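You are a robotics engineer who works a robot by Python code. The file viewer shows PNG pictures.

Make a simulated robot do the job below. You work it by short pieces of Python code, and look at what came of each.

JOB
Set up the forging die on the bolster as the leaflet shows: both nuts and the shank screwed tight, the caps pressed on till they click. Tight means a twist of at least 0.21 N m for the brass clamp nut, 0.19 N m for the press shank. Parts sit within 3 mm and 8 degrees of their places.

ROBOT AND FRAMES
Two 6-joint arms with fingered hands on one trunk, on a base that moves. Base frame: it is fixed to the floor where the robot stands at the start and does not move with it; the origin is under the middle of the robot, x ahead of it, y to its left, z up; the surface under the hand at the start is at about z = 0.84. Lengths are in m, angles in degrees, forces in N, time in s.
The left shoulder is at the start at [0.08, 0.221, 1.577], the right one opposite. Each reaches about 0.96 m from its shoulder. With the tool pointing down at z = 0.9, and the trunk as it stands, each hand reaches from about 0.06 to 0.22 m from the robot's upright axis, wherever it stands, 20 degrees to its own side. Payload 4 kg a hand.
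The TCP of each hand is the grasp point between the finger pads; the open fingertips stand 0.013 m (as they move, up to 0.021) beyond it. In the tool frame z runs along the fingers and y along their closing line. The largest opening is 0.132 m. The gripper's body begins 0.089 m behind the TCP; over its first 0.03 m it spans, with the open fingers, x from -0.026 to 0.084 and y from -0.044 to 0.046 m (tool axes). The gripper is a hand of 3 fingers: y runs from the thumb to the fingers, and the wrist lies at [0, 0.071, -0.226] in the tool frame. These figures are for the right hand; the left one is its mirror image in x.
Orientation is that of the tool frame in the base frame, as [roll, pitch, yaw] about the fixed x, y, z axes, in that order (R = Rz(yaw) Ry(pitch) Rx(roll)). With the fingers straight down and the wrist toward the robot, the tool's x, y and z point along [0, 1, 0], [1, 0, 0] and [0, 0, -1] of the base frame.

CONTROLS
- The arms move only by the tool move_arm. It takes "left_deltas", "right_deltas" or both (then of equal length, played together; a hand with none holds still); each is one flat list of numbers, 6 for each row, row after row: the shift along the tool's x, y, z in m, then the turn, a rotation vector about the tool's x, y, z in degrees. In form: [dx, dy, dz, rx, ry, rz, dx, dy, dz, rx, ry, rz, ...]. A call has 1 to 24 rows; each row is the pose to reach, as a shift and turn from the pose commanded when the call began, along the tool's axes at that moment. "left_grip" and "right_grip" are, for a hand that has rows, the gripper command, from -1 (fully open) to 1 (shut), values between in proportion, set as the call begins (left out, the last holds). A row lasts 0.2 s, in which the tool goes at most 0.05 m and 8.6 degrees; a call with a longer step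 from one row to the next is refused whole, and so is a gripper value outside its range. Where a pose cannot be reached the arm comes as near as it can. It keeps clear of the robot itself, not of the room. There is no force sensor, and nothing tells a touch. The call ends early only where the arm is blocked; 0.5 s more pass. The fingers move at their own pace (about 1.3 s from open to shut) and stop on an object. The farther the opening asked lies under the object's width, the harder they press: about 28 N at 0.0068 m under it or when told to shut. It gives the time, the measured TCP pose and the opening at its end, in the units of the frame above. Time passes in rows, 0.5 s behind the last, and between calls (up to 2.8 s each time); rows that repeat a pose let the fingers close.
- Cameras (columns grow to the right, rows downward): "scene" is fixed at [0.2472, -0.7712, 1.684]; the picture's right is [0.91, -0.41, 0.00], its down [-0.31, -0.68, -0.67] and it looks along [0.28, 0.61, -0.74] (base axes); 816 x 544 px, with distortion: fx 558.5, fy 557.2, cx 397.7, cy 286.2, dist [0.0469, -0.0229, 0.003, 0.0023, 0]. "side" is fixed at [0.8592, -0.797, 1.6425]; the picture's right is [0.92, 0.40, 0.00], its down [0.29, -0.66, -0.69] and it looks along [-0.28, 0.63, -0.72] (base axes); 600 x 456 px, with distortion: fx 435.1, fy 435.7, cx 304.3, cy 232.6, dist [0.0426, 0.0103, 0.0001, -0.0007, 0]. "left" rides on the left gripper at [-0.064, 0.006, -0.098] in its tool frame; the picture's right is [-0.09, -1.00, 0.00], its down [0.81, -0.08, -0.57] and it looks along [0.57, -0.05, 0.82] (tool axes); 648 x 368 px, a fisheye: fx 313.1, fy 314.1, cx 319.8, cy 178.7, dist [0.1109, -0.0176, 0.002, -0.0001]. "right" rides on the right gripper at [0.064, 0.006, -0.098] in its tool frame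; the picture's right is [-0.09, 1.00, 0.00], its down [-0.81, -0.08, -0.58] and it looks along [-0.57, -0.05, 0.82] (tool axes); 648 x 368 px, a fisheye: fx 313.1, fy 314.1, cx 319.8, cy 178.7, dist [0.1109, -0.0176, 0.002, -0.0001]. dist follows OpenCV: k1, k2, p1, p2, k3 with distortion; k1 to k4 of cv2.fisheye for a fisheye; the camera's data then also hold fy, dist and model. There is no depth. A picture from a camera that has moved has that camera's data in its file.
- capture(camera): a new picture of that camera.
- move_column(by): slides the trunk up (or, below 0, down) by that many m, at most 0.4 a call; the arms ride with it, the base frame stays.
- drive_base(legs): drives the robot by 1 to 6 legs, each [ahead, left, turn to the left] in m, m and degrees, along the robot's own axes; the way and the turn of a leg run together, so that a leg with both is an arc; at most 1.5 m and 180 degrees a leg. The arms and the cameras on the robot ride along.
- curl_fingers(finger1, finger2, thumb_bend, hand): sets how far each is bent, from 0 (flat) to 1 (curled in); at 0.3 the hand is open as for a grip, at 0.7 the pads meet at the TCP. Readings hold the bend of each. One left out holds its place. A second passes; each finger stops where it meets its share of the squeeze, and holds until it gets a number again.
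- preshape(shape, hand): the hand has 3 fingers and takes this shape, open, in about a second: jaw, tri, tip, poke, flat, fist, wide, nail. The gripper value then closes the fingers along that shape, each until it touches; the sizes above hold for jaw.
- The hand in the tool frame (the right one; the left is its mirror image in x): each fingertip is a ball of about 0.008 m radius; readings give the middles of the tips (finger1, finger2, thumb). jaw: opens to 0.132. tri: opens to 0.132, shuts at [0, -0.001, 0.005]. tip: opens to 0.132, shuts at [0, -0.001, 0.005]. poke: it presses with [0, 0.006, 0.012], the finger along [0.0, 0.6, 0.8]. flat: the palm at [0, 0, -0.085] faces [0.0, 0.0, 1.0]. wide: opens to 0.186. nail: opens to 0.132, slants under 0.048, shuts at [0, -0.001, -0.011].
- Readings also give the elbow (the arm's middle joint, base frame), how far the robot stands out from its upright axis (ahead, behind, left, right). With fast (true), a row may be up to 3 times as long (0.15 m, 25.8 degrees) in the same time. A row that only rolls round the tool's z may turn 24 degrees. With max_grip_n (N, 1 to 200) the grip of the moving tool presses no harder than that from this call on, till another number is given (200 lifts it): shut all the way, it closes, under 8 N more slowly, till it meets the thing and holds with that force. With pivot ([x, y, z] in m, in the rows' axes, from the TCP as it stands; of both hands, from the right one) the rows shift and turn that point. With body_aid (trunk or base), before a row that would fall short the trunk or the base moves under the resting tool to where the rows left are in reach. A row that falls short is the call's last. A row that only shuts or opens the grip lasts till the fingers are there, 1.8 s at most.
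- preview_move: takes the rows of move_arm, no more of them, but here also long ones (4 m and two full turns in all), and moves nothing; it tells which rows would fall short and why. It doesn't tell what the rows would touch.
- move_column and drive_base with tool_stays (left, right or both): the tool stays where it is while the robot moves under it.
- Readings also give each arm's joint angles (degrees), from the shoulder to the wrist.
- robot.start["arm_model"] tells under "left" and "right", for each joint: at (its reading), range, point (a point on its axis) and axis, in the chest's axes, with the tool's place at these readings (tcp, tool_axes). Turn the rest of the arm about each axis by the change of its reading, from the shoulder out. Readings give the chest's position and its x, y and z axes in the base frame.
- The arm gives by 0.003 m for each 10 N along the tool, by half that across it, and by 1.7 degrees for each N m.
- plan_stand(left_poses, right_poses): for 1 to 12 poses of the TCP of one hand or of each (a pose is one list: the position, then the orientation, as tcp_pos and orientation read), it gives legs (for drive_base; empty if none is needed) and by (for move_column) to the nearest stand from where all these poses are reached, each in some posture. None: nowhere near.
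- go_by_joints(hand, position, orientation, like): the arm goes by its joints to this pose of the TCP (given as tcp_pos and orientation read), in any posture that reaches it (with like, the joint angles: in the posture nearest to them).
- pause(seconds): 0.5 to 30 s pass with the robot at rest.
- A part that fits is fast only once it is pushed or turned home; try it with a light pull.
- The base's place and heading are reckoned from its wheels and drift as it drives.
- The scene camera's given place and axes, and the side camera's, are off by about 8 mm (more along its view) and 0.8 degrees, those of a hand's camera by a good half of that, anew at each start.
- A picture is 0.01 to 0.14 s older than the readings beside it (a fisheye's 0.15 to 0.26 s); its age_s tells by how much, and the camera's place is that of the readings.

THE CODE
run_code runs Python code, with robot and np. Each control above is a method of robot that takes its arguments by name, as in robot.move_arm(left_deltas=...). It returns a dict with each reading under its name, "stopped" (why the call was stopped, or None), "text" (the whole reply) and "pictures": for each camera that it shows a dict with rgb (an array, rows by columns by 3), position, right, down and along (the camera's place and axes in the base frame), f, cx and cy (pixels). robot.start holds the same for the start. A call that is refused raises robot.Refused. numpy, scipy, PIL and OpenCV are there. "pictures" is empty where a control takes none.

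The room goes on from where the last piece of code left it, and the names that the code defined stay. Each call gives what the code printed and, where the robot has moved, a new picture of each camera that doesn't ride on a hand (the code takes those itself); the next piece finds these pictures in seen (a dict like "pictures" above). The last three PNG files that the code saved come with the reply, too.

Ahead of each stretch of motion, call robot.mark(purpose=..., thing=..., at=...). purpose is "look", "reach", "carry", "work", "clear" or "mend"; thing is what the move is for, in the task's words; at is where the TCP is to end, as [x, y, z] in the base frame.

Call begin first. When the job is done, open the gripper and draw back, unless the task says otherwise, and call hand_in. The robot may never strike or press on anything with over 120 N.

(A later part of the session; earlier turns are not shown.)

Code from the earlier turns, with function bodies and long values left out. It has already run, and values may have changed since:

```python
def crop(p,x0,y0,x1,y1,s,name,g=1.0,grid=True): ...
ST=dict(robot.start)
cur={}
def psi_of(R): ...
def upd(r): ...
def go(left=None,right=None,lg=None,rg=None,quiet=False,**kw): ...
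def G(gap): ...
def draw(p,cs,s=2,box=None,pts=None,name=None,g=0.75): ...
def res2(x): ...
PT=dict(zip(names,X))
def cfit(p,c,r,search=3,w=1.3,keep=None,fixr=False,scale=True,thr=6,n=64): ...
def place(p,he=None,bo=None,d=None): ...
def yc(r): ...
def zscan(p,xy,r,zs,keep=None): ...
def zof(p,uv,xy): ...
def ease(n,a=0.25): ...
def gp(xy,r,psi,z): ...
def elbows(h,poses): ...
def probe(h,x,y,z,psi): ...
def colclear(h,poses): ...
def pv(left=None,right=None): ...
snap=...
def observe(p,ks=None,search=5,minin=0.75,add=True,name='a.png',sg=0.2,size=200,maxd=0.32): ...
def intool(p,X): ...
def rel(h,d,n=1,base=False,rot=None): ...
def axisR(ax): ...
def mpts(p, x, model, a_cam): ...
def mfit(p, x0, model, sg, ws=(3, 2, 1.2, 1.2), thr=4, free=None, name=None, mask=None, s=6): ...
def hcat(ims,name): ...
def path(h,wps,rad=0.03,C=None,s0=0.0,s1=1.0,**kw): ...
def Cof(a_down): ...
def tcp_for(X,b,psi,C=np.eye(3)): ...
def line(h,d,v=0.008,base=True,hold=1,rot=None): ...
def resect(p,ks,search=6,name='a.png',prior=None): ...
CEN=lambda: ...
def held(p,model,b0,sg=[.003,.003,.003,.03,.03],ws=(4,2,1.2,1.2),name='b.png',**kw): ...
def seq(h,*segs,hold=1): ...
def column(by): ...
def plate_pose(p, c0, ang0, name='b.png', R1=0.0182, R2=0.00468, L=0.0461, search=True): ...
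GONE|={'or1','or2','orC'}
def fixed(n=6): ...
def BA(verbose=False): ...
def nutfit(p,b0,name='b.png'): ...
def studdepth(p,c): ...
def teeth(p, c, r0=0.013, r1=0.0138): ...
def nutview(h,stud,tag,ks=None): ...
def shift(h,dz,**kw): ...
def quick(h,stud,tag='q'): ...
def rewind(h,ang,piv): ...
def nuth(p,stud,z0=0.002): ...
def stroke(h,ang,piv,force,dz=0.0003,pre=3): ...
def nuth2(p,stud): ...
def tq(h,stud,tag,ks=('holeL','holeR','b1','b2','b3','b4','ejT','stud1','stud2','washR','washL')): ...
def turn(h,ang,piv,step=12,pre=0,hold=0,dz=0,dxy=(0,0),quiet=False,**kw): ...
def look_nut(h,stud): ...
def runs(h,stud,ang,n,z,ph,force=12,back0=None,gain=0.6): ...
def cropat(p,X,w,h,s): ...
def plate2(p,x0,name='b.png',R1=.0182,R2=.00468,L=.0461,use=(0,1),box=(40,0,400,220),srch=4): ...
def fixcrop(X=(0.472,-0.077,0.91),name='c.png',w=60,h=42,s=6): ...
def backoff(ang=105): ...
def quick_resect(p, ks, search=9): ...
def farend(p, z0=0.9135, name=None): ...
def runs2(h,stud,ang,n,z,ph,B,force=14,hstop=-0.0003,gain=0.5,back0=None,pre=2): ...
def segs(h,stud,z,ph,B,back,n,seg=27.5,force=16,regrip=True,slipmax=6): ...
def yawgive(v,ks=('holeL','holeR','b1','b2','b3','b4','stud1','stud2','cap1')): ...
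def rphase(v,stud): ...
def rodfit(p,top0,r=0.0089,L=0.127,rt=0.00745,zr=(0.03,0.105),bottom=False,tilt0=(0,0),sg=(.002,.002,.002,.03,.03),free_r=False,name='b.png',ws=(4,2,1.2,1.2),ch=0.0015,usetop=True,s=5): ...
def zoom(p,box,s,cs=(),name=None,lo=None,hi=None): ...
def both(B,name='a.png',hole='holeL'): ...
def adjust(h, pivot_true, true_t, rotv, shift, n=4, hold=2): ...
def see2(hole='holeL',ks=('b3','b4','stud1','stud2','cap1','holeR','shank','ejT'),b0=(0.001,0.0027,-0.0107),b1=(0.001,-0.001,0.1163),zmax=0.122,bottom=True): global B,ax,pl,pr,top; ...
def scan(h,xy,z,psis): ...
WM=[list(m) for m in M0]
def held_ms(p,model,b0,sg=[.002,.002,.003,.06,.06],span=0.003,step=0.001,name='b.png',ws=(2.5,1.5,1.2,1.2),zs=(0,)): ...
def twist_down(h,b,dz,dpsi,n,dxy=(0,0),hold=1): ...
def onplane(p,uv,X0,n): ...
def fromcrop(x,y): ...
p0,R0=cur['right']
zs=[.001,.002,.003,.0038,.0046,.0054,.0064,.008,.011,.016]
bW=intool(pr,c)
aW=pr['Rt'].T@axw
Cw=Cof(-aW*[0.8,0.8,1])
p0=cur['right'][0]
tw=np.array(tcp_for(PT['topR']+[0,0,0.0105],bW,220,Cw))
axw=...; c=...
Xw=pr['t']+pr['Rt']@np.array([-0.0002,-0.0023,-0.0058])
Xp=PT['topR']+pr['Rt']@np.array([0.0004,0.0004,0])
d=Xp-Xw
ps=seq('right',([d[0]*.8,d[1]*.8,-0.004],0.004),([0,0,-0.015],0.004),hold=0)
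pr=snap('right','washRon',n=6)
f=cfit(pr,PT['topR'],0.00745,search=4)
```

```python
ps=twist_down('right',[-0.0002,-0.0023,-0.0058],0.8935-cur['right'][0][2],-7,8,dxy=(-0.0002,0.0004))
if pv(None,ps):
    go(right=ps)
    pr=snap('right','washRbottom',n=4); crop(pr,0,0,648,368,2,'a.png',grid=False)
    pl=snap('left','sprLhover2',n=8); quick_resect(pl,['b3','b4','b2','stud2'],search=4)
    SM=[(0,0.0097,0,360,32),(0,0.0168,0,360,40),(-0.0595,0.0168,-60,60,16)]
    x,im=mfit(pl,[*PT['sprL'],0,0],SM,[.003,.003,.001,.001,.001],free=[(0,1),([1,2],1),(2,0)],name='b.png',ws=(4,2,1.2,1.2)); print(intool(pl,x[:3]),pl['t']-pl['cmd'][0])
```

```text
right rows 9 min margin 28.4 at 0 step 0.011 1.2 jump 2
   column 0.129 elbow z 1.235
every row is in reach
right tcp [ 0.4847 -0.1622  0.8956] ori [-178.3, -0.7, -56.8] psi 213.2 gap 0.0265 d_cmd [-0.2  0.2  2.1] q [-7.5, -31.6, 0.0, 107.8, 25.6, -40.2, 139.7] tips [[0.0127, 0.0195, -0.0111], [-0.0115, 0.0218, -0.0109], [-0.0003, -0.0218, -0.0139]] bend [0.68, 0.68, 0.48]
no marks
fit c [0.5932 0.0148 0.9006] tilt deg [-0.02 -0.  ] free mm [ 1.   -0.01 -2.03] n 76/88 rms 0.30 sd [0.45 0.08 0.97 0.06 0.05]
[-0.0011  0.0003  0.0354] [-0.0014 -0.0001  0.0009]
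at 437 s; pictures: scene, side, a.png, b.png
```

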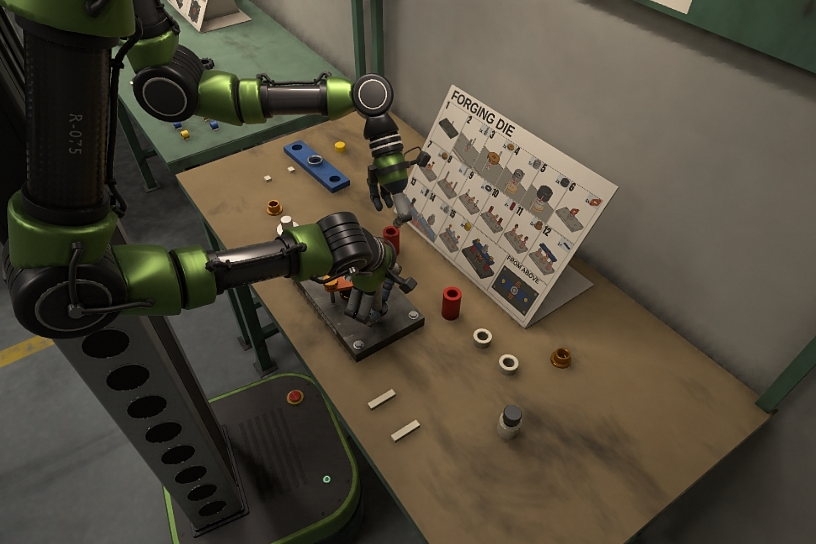

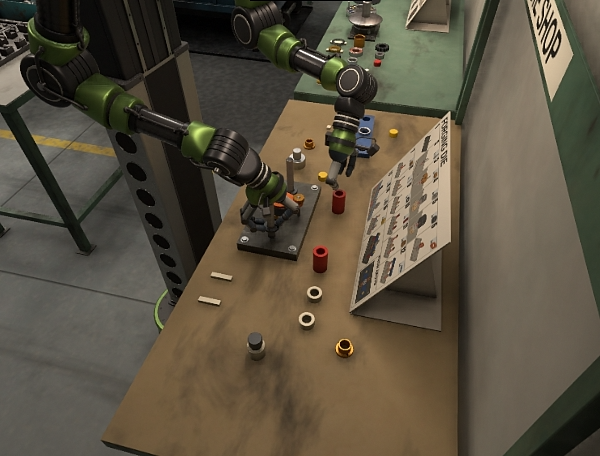

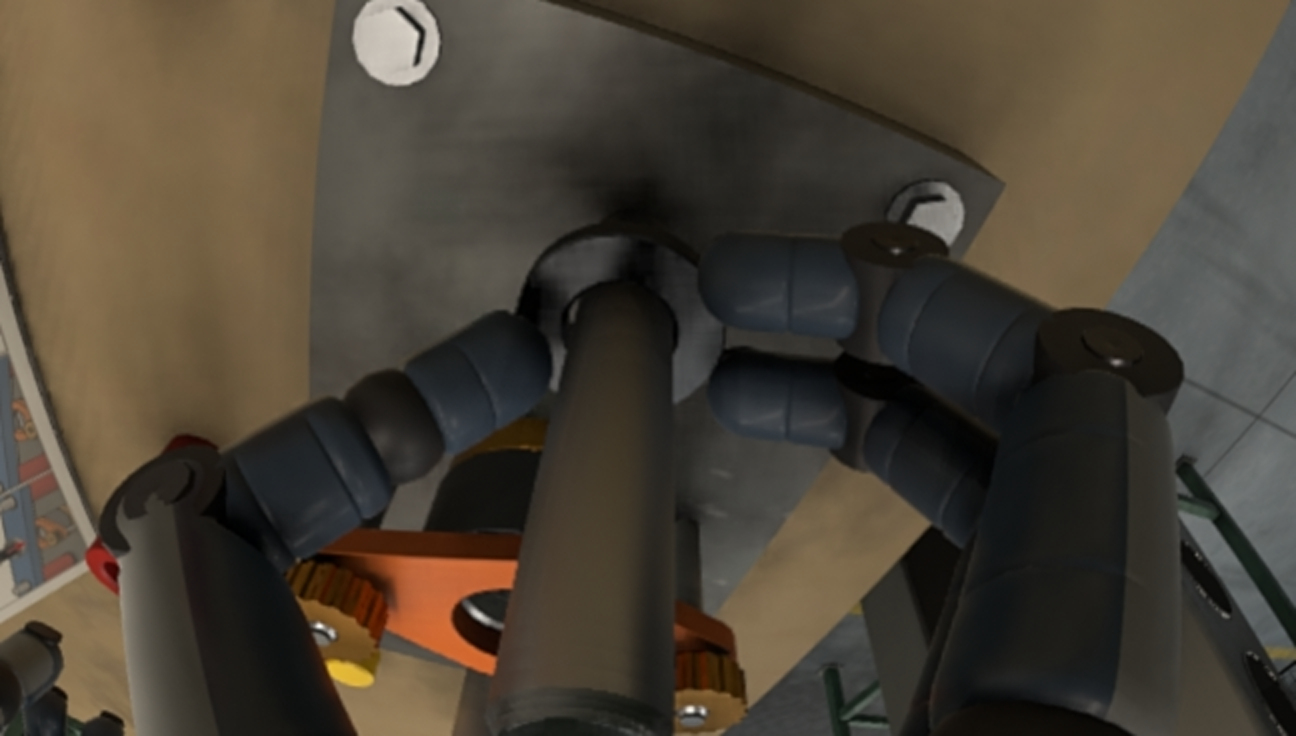

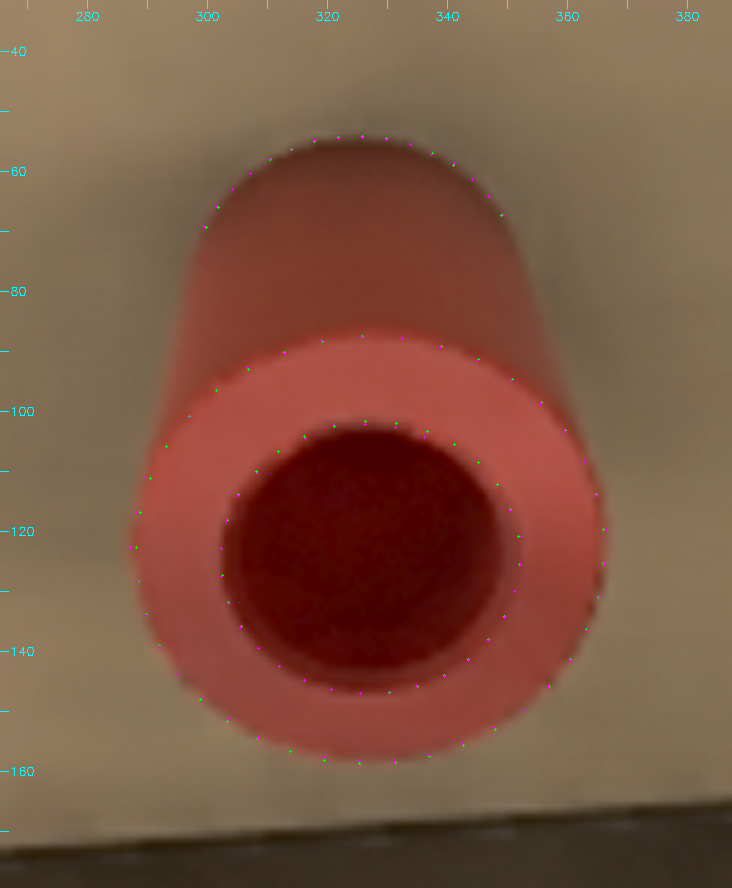

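```python
SM=[(0,0.0107,0,360,32),(0,0.0168,0,360,40),(-0.0615,0.0168,-60,60,16)]
b=intool(pl,x[:3])
pl_=rel('left',[0,0,0],3)+line('left',[b[0],b[1]-yc(0.017),0.0425],v=0.009,base=False,hold=2)
robot.mark(purpose='reach',thing='left red spring',at=[float(v) for v in pl_[-1][0]])
r=upd(robot.preshape(shape='jaw',hand='left'))
p0=cur['right'][0]; gs=gp(PT['sprR'][:2],0.017,232,0.935)
pr_=rel('right',[0,0,0],3)+path('right',[(p0[0],p0[1],1.005,217),(gs[0]-0.02,gs[1]+0.004,1.0,230),gs],rad=[0.018,0.04],a=0.2); pr_+=[pr_[-1]]*2
pl_=[cur['left']]*(len(pr_)-len(pl_))+pl_
print(np.round([[*q,psi_of(R)] for q,R in pr_],3))
if pv(pl_,pr_):
    go(pl_,pr_,lg=G(0.05),rg=G(0.046))
    pl=snap('left','sprLat',n=6); c,axs,xs=held_ms(pl,SM,[0,0.001,-0.007],sg=[.002,.002,.001,.003,.003]); print(pl['t']-pl['cmd'][0])
    pr=snap('right','sprRhover',n=6); crop(pr,0,0,648,368,2,'a.png',grid=False)
```

```text
[[  0.485  -0.162   0.894 213.011]
 [  0.485  -0.162   0.894 213.011]
 [  0.485  -0.162   0.894 213.011]
 [  0.485  -0.162   0.92  213.966]
 [  0.485  -0.162   0.963 215.511]
 [  0.494  -0.164   1.003 217.892]
 [  0.536  -0.171   1.003 222.524]
 [  0.579  -0.179   1.    227.108]
 [  0.612  -0.185   0.976 230.645]
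 [  0.623  -0.187   0.946 231.67 ]
 [  0.626  -0.187   0.935 232.   ]
 [  0.626  -0.187   0.935 232.   ]
 [  0.626  -0.187   0.935 232.   ]]
left rows 13 min margin 38.9 at 0 step 0.010 0.0 jump 2
   column 0.181 elbow z 1.201
right rows 13 min margin 20.6 at 5 step 0.043 4.6 jump 9
   column 0.118 elbow z 1.200
every row is in reach
left tcp [0.5946 0.0141 0.8937] ori [-179.9, -0.2, 179.8] psi 89.8 gap 0.0499 d_cmd [-0.   0.1  1.2] q [-21.9, -2.1, 0.0, 84.8, 39.4, -70.5, 102.2] tips [[-0.0121, 0.0326, 0.0053], [0.0121, 0.0333, 0.005], [-0.0002, -0.0338, 0.0044]] bend [0.55, 0.55, 0.55]
right tcp [ 0.6259 -0.1876  0.9363] ori [179.6, 0.0, -38.0] psi 232.0 gap 0.0456 d_cmd [ 0.1 -0.2  1.3] q [3.5, -8.8, 0.0, 99.0, 34.4, -68.9, 118.0] tips [[0.0121, 0.0305, -0.0112], [-0.0113, 0.0315, -0.0098], [0.0001, -0.0324, -0.0117]] bend [0.6, 0.6, 0.48]
fit c [0.5933 0.0147 0.9008] tilt deg [-0.02 -0.03] free mm [] n 72/88 rms 0.36 sd [0.09 0.05 0.13 0.08 0.11]
in tool [ 0.45  0.24 -7.26] axis [ 0.0032 -0.0021 -1.    ]
[-0.0009  0.0004  0.001 ]
at 442 s; pictures: scene, side, b.png, a.png
```

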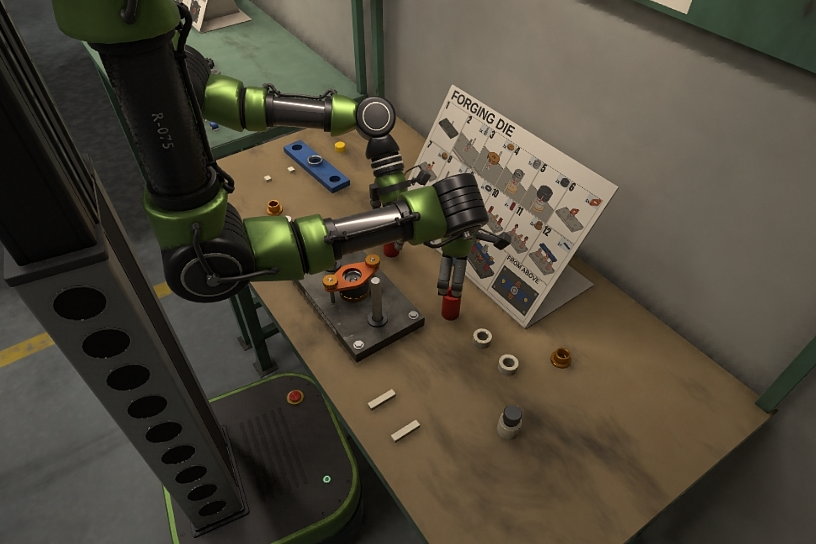

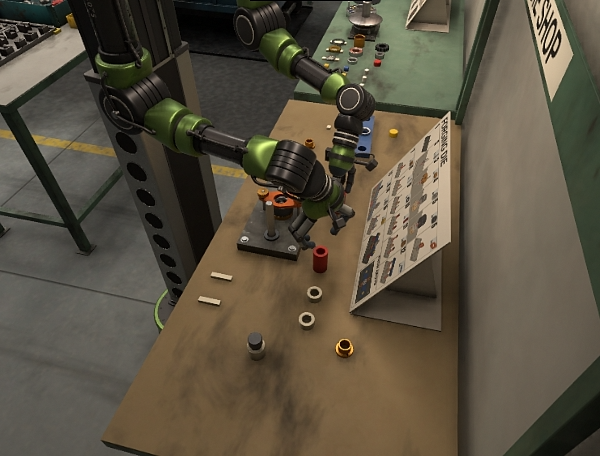

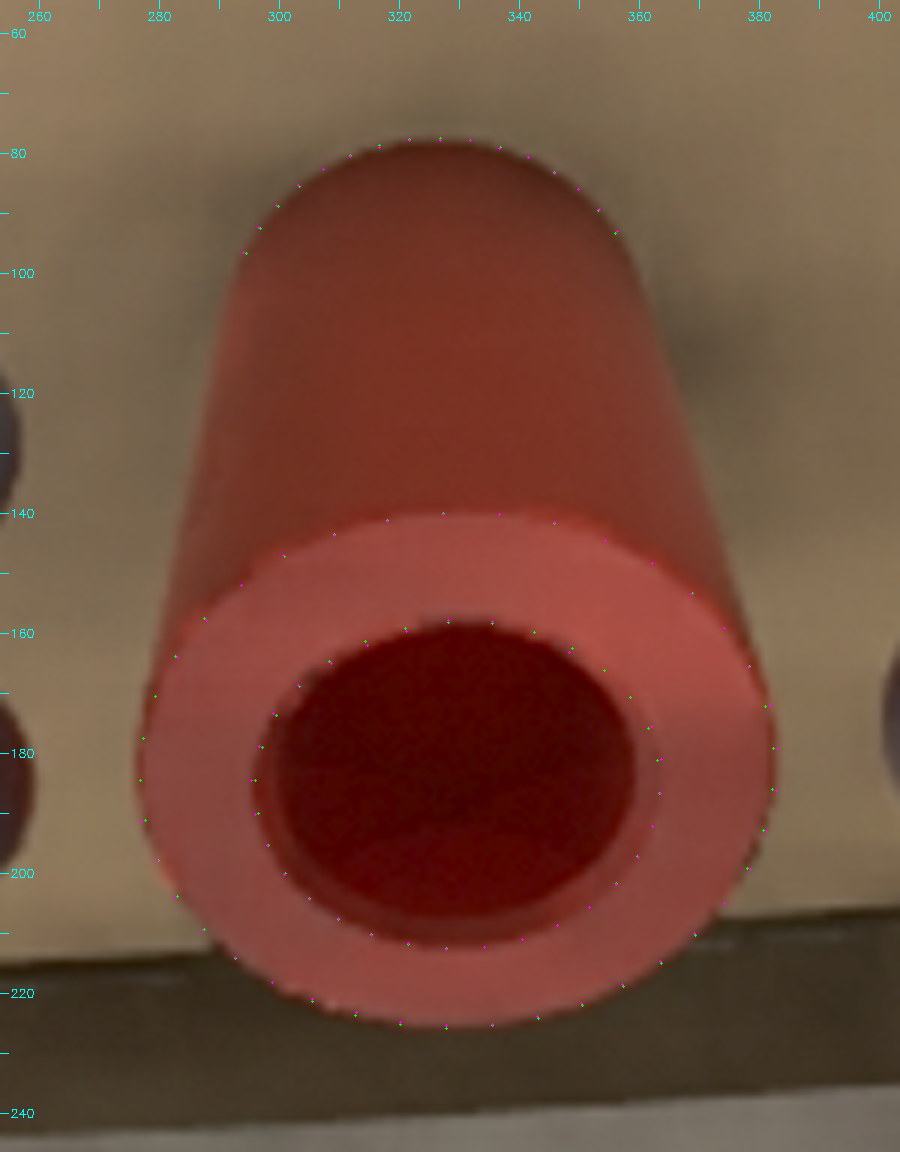

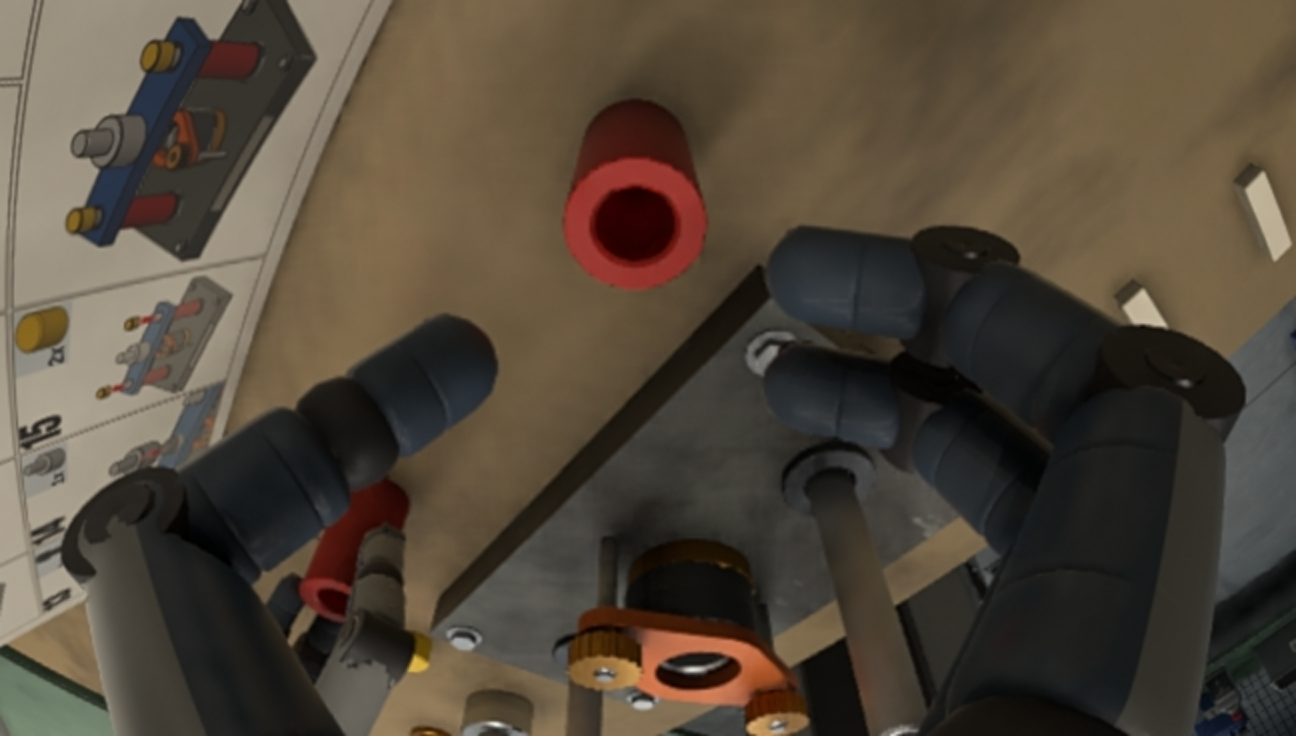

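```python
robot.mark(purpose='reach',thing='right red spring',at=[0.626,-0.187,0.893])
r=upd(robot.preshape(shape='jaw',hand='right'))
pr=snap('right','sprRhover2',n=6); x,im=mfit(pr,[*PT['sprR'],0,0],SM,[.003,.003,.0005,.001,.001],name=None,ws=(4,2,1.2,1.2)); b=intool(pr,x[:3]); print(b,pr['t']-pr['cmd'][0])
pr_=rel('right',[0,0,0],3)+line('right',[b[0],b[1]-yc(0.017),b[2]+0.007],v=0.009,base=False,hold=2)
pl_=line('left',[0.0003,-0.0005,0],base=False,hold=0)
if pv(pl_,pr_):
    go(pl_,pr_,lg=1.0,rg=G(0.05),max_grip_n=9)
    pl=snap('left','sprLgrip',n=6); cL,axL,xs=held_ms(pl,SM,[0,0.001,-0.0072],sg=[.002,.002,.001,.01,.01],name='a.png'); bSL=intool(pl,cL)
    pr=snap('right','sprRat',n=6); cR,axR,xs=held_ms(pr,SM,[0,0.001,-0.007],sg=[.002,.002,.001,.003,.003]); bSR=intool(pr,cR); print(pr['t']-pr['cmd'][0])
```

```text
fit c [ 0.6251 -0.1885  0.9006] tilt deg [ 0.01 -0.02] free mm [] n 72/88 rms 0.26 sd [0.08 0.08 0.24 0.05 0.05]
[0.0003 0.0008 0.0357] [-0.0004 -0.0002  0.0013]
left rows 1 min margin 44.7 at 0 step 0.001 0.0 jump 0
   column 0.185 elbow z 1.202
right rows 11 min margin 46.6 at 0 step 0.010 0.0 jump 2
   column 0.158 elbow z 1.200
every row is in reach
left tcp [0.5942 0.0136 0.892 ] ori [-179.9, -0.2, 179.9] psi 89.9 gap 0.0265 d_cmd [-0.1  0.1 -0.5] q [-22.0, -2.2, 0.0, 84.8, 39.4, -70.5, 102.3] tips [[-0.0117, 0.0217, 0.0053], [0.012, 0.0206, 0.0059], [-0.0003, -0.0219, 0.0027]] bend [0.62, 0.62, 0.62]
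right tcp [ 0.6268 -0.1874  0.8943] ori [179.7, 0.1, -38.0] psi 232.0 gap 0.0509 d_cmd [ 0.5 -0.   2. ] q [3.4, -7.6, 0.0, 90.6, 36.2, -63.0, 113.6] tips [[0.0122, 0.0328, 0.0052], [-0.0121, 0.0334, 0.0053], [-0.0007, -0.0342, 0.0038]] bend [0.55, 0.55, 0.55]
fit c [0.593 0.016 0.901] tilt deg [-0.28  1.89] free mm [] n 74/88 rms 0.34 sd [0.09 0.04 0.13 0.08 0.11]
in tool [ 0.29  2.12 -8.36] axis [ 0.0078  0.0313 -0.9995]
fit c [ 0.6245 -0.1883  0.9009] tilt deg [0.09 0.01] free mm [] n 76/88 rms 0.34 sd [0.08 0.09 0.17 0.09 0.09]
in tool [-0.93  1.89 -6.6 ] axis [-0.0009  0.0033 -1.    ]
[ 0.0001 -0.      0.002 ]
at 447 s; pictures: scene, side, a.png, b.png
```

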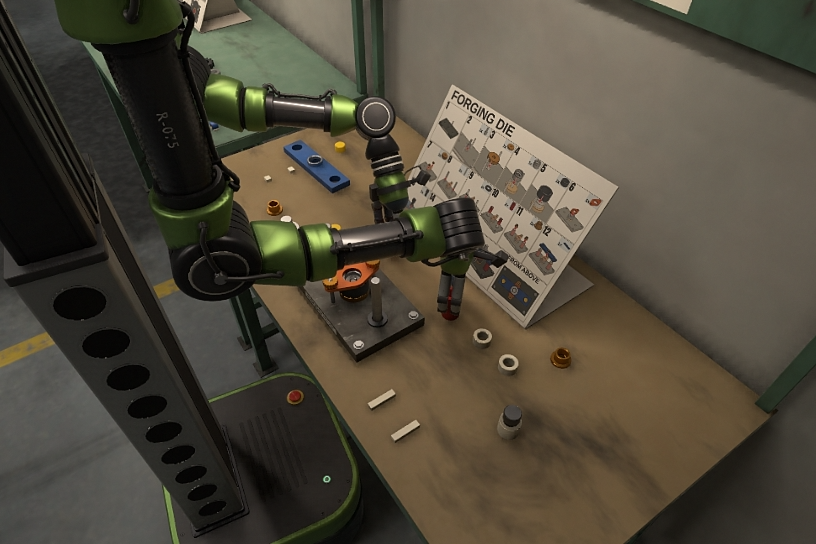

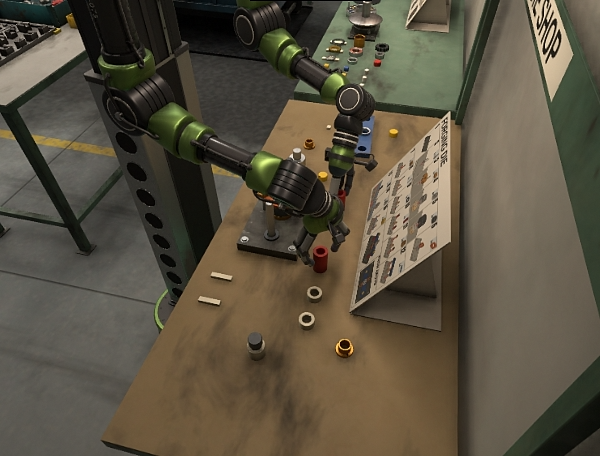

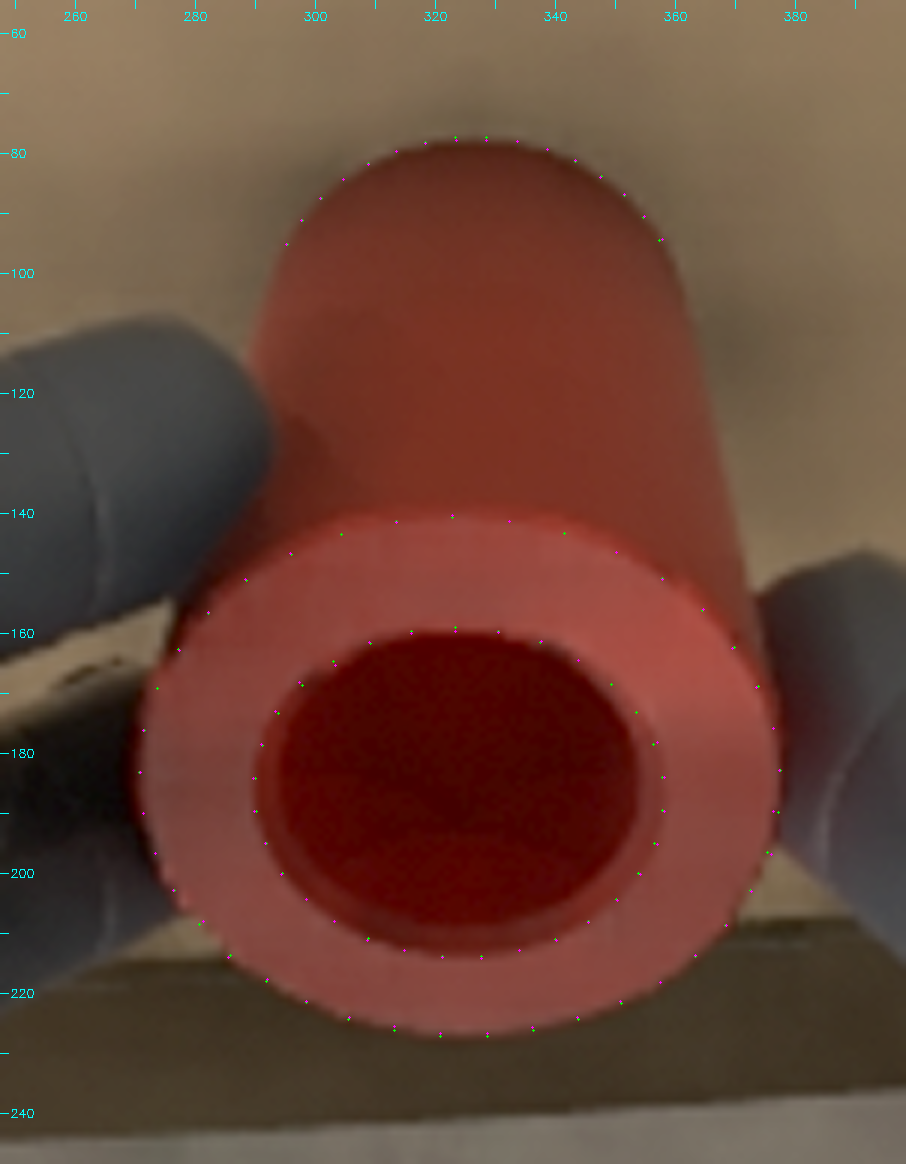

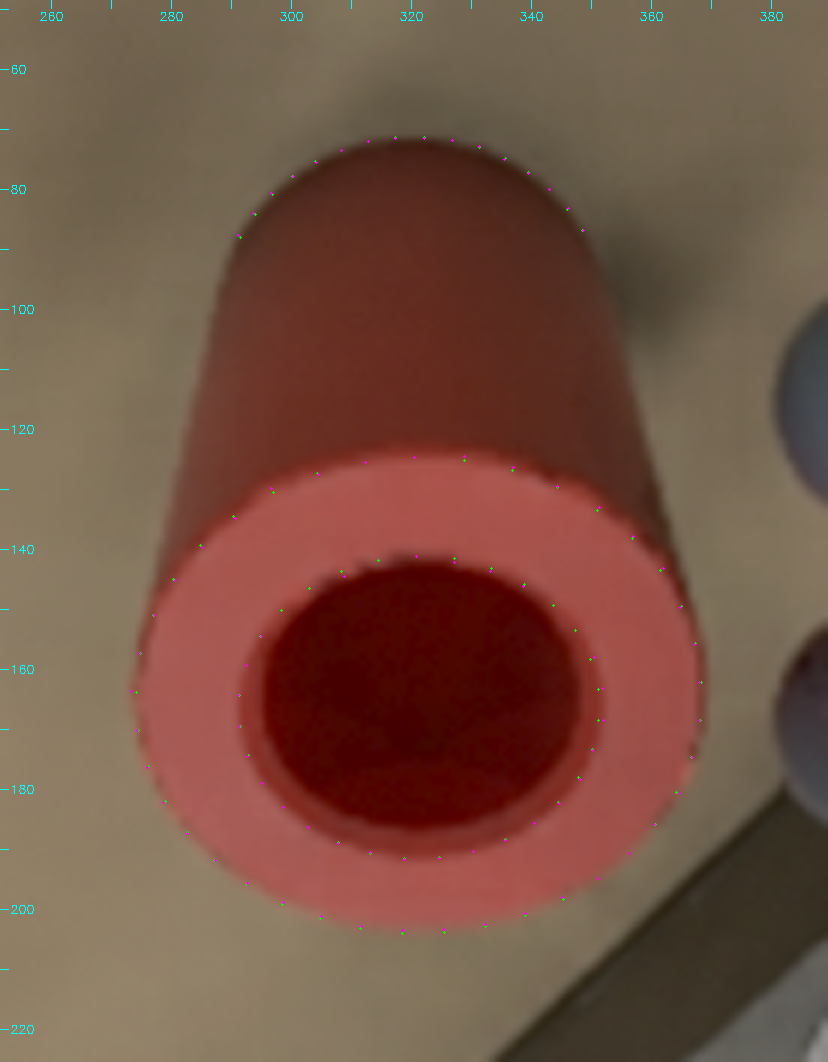

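```python
go(right=line('right',[-0.0006,0.0005,0.0003],base=False,hold=4),rg=1.0,max_grip_n=9)
pr=snap('right','sprRgrip',n=6); cR,axR,xs=held_ms(pr,SM,[0,0.0018,-0.0075],sg=[.002,.002,.001,.02,.02],name=None); bSR=intool(pr,cR)
aL=-(pl['Rt'].T@axL); aR=-(pr['Rt'].T@axR); CL=Cof(aL); CR=Cof(aR); HS=0.060
tL=np.array(tcp_for(PT['topL']+[0.0006,0.0002,0.006+HS],bSL,75,CL)); tL[:2]+=[0.0008,-0.0005]
tR=np.array(tcp_for(PT['topR']+[0.0006,-0.0007,0.005+HS],bSR,235,CR)); tR[:2]+=[0.0005,-0.0003]
p0=cur['left'][0]; pl_=path('left',[(p0[0],p0[1],0.95,90),(0.555,0.012,1.048,85),(tL[0],tL[1],1.048,75),tuple(tL)],rad=[0.03,0.035,0.012],vs=0.038,C=CL,a=0.25)
p0=cur['right'][0]; pr_=path('right',[(p0[0],p0[1],0.95,232),(0.585,-0.18,1.048,233),(tR[0],tR[1],1.048,235),tuple(tR)],rad=[0.03,0.035,0.012],vs=0.038,C=CR,a=0.25)
n=max(len(pl_),len(pr_))+2; pl_+=[pl_[-1]]*(n-len(pl_)); pr_+=[pr_[-1]]*(n-len(pr_))
print(np.round([[*a[0],*b_[0]] for a,b_ in zip(pl_,pr_)],3))
if abs(ST['right_finger_gap']-0.0265)<0.003 and pv(pl_,pr_):
    robot.mark(purpose='carry',thing='both red springs',at=[float(tL[0]),float(tL[1]),0.924])
    go(pl_,pr_)
    for k in('sprL','sprR'): GONE.add(k) if isinstance(GONE,set) else GONE.append(k)
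    pl=snap('left','sprLover',n=8); pr=snap('right','sprRover',n=8)
    quick_resect(pl,['b1','b2','b3','b4','stud1','stud2','cap1','ejT','shank'],search=6); quick_resect(pr,['b1','b2','b3','b4','stud1','stud2','ejT'],search=6)
    cL,axL,xs=held_ms(pl,SM,bSL,sg=[.002,.002,.002,.03,.03],name=None,span=0.001); print('L foot',np.round((cL-HS*axL-PT['topL'])*1000,2))
    cR,axR,xs=held_ms(pr,SM,bSR,sg=[.002,.002,.002,.03,.03],name=None,span=0.001); print('R foot',np.round((cR-HS*axR-PT['topR'])*1000,2))
    def pilc(k): return [(np.r_[PT['hole'+k][:2],z_],.00895) for z_ in (0.872,0.92,0.95)]
    draw(pl,[(cL,.0168,axL),(cL-0.0615*axL,.0168,axL)]+pilc('L'),3,(160,0,500,240),name='a.png'); draw(pr,[(cR,.0168,axR),(cR-0.0615*axR,.0168,axR)]+pilc('R'),3,(150,0,490,240),name='b.png')
```

```text
right tcp [ 0.627  -0.1869  0.8936] ori [179.7, 0.1, -38.0] psi 232.0 gap 0.0271 d_cmd [1.5 0.5 1.6] q [3.5, -7.6, 0.0, 90.5, 36.3, -63.0, 113.4] tips [[0.0123, 0.0205, 0.0052], [-0.0119, 0.0219, 0.0051], [0.0004, -0.0203, 0.0035]] bend [0.62, 0.61, 0.62]
fit c [ 0.6237 -0.1888  0.9016] tilt deg [-1.31 -0.81] free mm [] n 77/88 rms 0.33 sd [0.08 0.08 0.16 0.1  0.11]
in tool [-0.91  2.41 -7.99] axis [-0.011   0.0305 -0.9995]
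[[ 0.594  0.014  0.912  0.625 -0.187  0.912]
 [ 0.592  0.013  0.947  0.623 -0.187  0.947]
 [ 0.581  0.013  0.982  0.612 -0.185  0.983]
 [ 0.567  0.012  1.017  0.597 -0.182  1.018]
 [ 0.543  0.011  1.044  0.572 -0.177  1.044]
 [ 0.506  0.008  1.048  0.536 -0.17   1.048]
 [ 0.474  0.006  1.048  0.503 -0.163  1.048]
 [ 0.459  0.005  1.04   0.489 -0.16   1.039]
 [ 0.459  0.005  1.033  0.489 -0.16   1.032]
 [ 0.459  0.005  1.033  0.489 -0.16   1.032]
 [ 0.459  0.005  1.033  0.489 -0.16   1.032]]
left rows 11 min margin 21.4 at 5 step 0.037 3.9 jump 7
   column 0.163 elbow z 1.200
right rows 11 min margin 15.9 at 7 step 0.038 0.8 jump 8
   column 0.119 elbow z 1.200
every row is in reach
left tcp [0.458  0.0043 1.0333] ori [178.4, -0.6, 165.2] psi 75.2 gap 0.026 d_cmd [-1.  -0.6  0.7] q [-35.2, -17.3, 0.0, 122.6, 35.8, -90.2, 115.6] tips [[-0.0117, 0.0217, 0.0053], [0.0119, 0.0211, 0.0048], [-0.0003, -0.0209, 0.0038]] bend [0.62, 0.62, 0.62]
right tcp [ 0.4895 -0.1596  1.0341] ori [178.4, 0.7, -35.0] psi 235.0 gap 0.0268 d_cmd [0.8 0.6 2.2] q [-2.4, -29.1, 0.0, 130.5, 30.7, -78.0, 127.5] tips [[0.0123, 0.0205, 0.0052], [-0.0119, 0.0219, 0.0051], [0.0004, -0.0216, 0.0041]] bend [0.62, 0.62, 0.62]
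view 172 ['b1', 'stud1', 'cap1', 'ejT'] res px 0.69 d [-0.76 -0.11  0.1   0.39 -0.14 -0.1 ] true-cmd [-2.07  0.15  0.85]
view 173 ['b1', 'b3', 'b4', 'stud2'] res px 0.22 d [-1.28  1.77 -1.85  0.09  0.1  -0.06] true-cmd [-1.03  1.35  0.12]
fit c [0.4572 0.0059 1.0417] tilt deg [ 0.31 -1.4 ] free mm [] n 73/88 rms 0.29 sd [0.1  0.04 0.14 0.09 0.11]
in tool [ 0.05  1.2  -8.28] axis [-0.0014  0.0124 -0.9999]
L foot [-1.    0.33  6.77]
fit c [ 0.4866 -0.1596  1.0403] tilt deg [1.38 0.31] free mm [] n 68/88 rms 0.34 sd [0.11 0.1  0.19 0.13 0.12]
in tool [-0.54  1.41 -8.26] axis [ 0.0019  0.0083 -1.    ]
R foot [-0.49  0.59  5.36]
Traceback (most recent call last):
  File "code157", line 20, in <module>
    draw(pl,[(cL,.0168,axL),(cL-0.0615*axL,.0168,axL)]+pilc('L'),3,(160,0,500,240),name='a.png'); draw(pr,[(cR,.0168,axR),(cR-0.0615*axR,.0168,axR)]+pilc('R'),3,(150,0,490,240),name='b.png')
    ~~~~^^^^^^^^^^^^^^^^^^^^^^^^^^^^^^^^^^^^^^^^^^^^^^^^^^^^^^^^^^^^^^^^^^^^^^^^^^^^^^^^^^^^^^^^
  File "code13", line 37, in draw
    q=proj(p,c if isinstance(c,np.ndarray) and c.ndim==2 else circ(c[0],c[1],40,c[2] if len(c)>2 else None))
                                                              ~~~~^^^^^^^^^^^^^^^^^^^^^^^^^^^^^^^^^^^^^^^^^
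  File "code13", line 7, in circ
    return np.array(c)+X
           ~~~~~~~~~~~^~
ValueError: operands could not be broadcast together with shapes (3,) (40,)
at 452 s; pictures: scene, side
```

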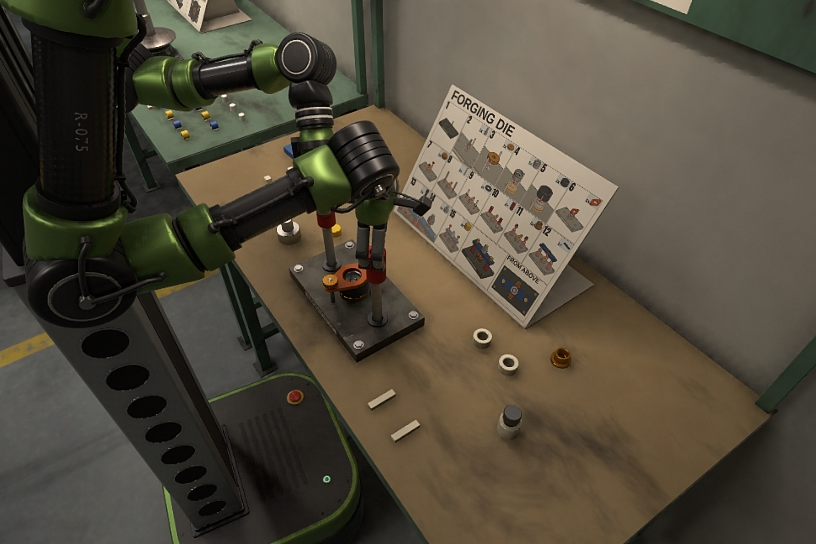

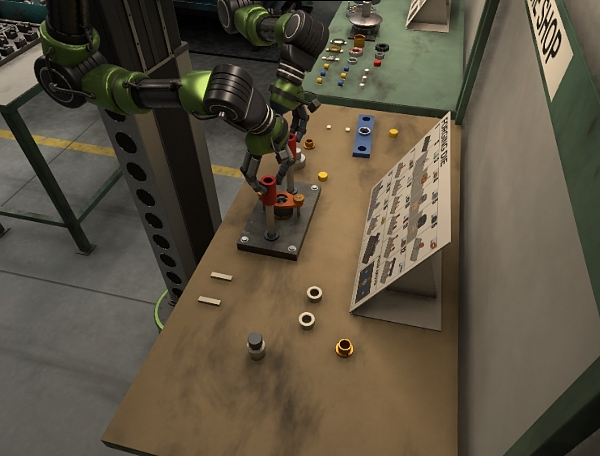

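```python
draw(pl,[(cL,.0168,axisR(axL)),(cL-0.0615*axL,.0168,axisR(axL))]+pilc('L'),3,(160,0,500,240),name='a.png'); draw(pr,[(cR,.0168,axisR(axR)),(cR-0.0615*axR,.0168,axisR(axR))]+pilc('R'),3,(150,0,490,240),name='b.png')
S,D=fixcrop([0.472,-0.077,0.98],w=60,h=50,s=6)
```

```text
at 452 s; pictures: a.png, b.png, c.png
```

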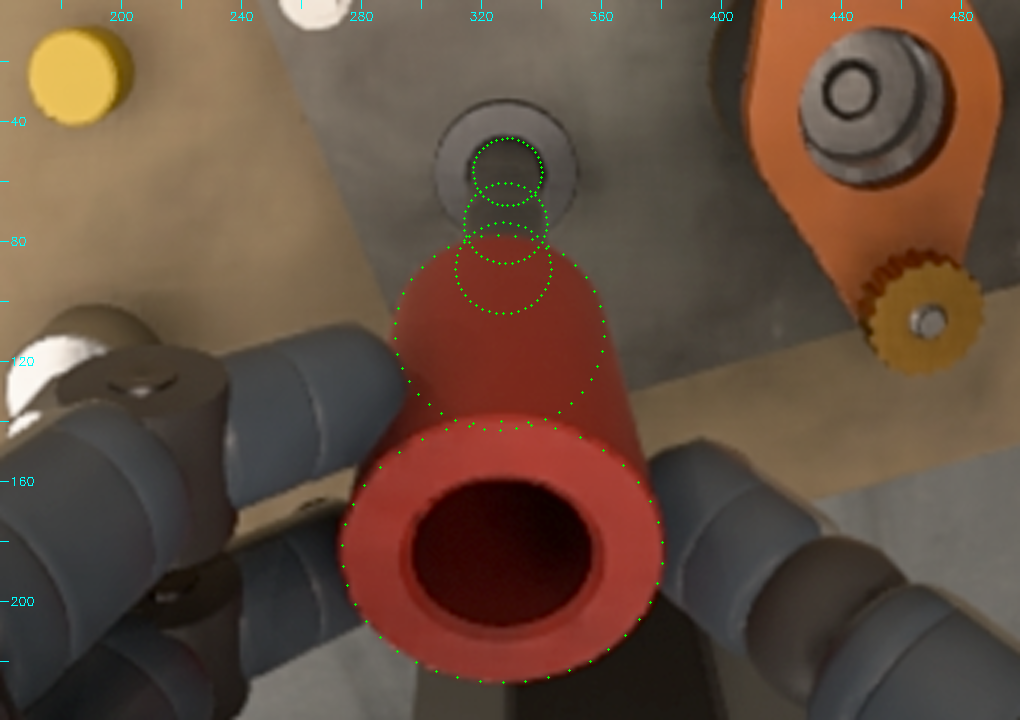

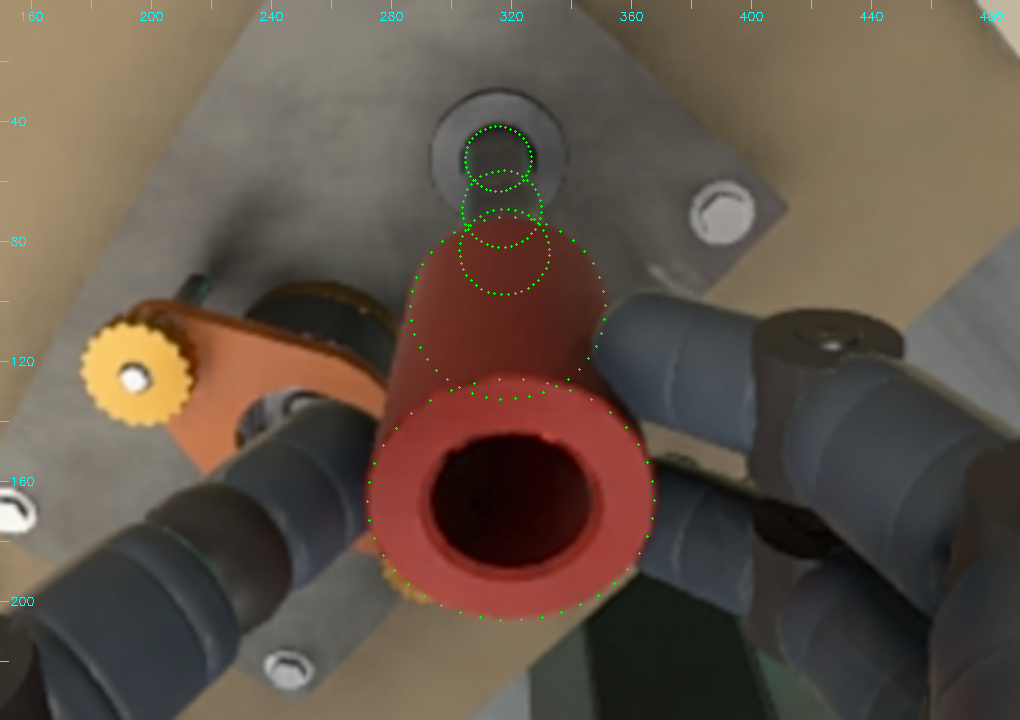

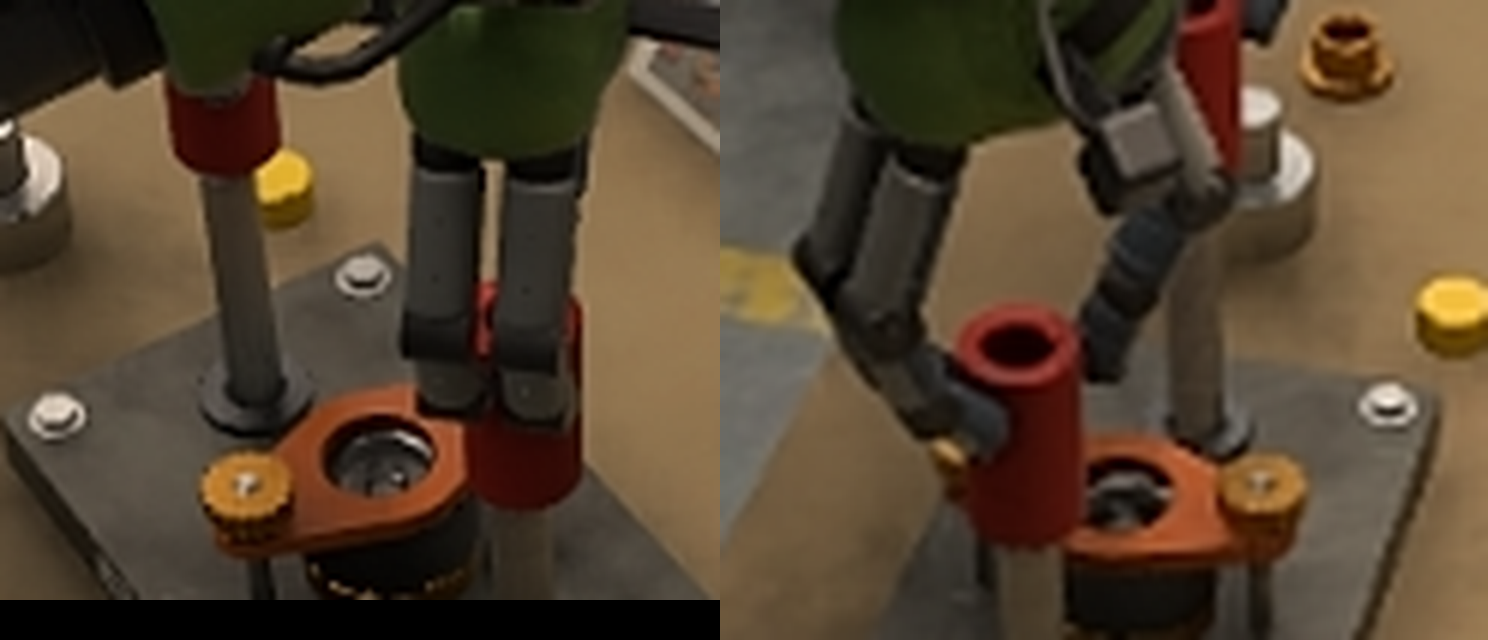

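```python
def rot_to_up(ax): return np.degrees([ax[1],-ax[0],0])
def adj_then(h,piv,t,rotv,shift,dz,v,n=2,hold=0):
    ps=adjust(h,piv,t,rotv,shift,n=n,hold=0); c0_=cur[h]; cur[h]=ps[-1]; ps+=line(h,[0,0,dz],v=v,hold=hold); cur[h]=c0_; return ps
pl_=adj_then('left',cL-HS*axL,pl['t'],rot_to_up(axL),[0.0012,0.0,-0.003],-0.019,0.004)
pr_=adj_then('right',cR-HS*axR,pr['t'],rot_to_up(axR),[0.0008,-0.0010,-0.002],-0.019,0.004)
go(pl_,pr_)
pl=snap('left','sprLin',n=4); pr=snap('right','sprRin',n=4)
cL,axL,xs=held_ms(pl,SM,[0,0.0012,-0.0083],sg=[.002,.002,.004,.03,.03],name='a.png',span=0.001,zs=(0,-0.002,-0.005))
cR,axR,xs=held_ms(pr,SM,[-0.0005,0.0014,-0.0083],sg=[.002,.002,.004,.03,.03],name='b.png',span=0.001,zs=(0,-0.002,-0.005))
```

```text
left tcp [0.4602 0.0063 1.0102] ori [179.6, 0.0, 165.0] psi 75.0 gap 0.026 d_cmd [ 0.3  0.2 -0.4] q [-34.1, -18.3, 0.0, 119.4, 37.1, -86.7, 111.8] tips [[-0.0117, 0.0217, 0.0053], [0.0119, 0.0211, 0.0048], [-0.0003, -0.0209, 0.0038]] bend [0.62, 0.62, 0.62]
right tcp [ 0.4887 -0.1604  1.0125] ori [179.1, -0.2, -35.1] psi 234.9 gap 0.0268 d_cmd [0.5 1.1 1.5] q [-2.1, -30.1, 0.0, 127.5, 31.5, -73.7, 124.5] tips [[0.0123, 0.0205, 0.0052], [-0.0119, 0.0219, 0.0051], [0.0004, -0.0216, 0.0041]] bend [0.62, 0.62, 0.62]
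fit c [0.4601 0.0073 1.0191] tilt deg [1.05 0.05] free mm [] n 70/88 rms 0.34 sd [0.16 0.05 0.17 0.13 0.11]
in tool [-0.39  1.24 -8.54] axis [-0.0171  0.012  -0.9998]
fit c [ 0.4867 -0.162   1.021 ] tilt deg [ 0.25 -0.26] free mm [] n 64/88 rms 0.35 sd [0.12 0.09 0.19 0.12 0.12]
in tool [-0.62  1.68 -8.  ] axis [ 0.0099  0.0164 -0.9998]
at 454 s; pictures: scene, side, a.png, b.png
```

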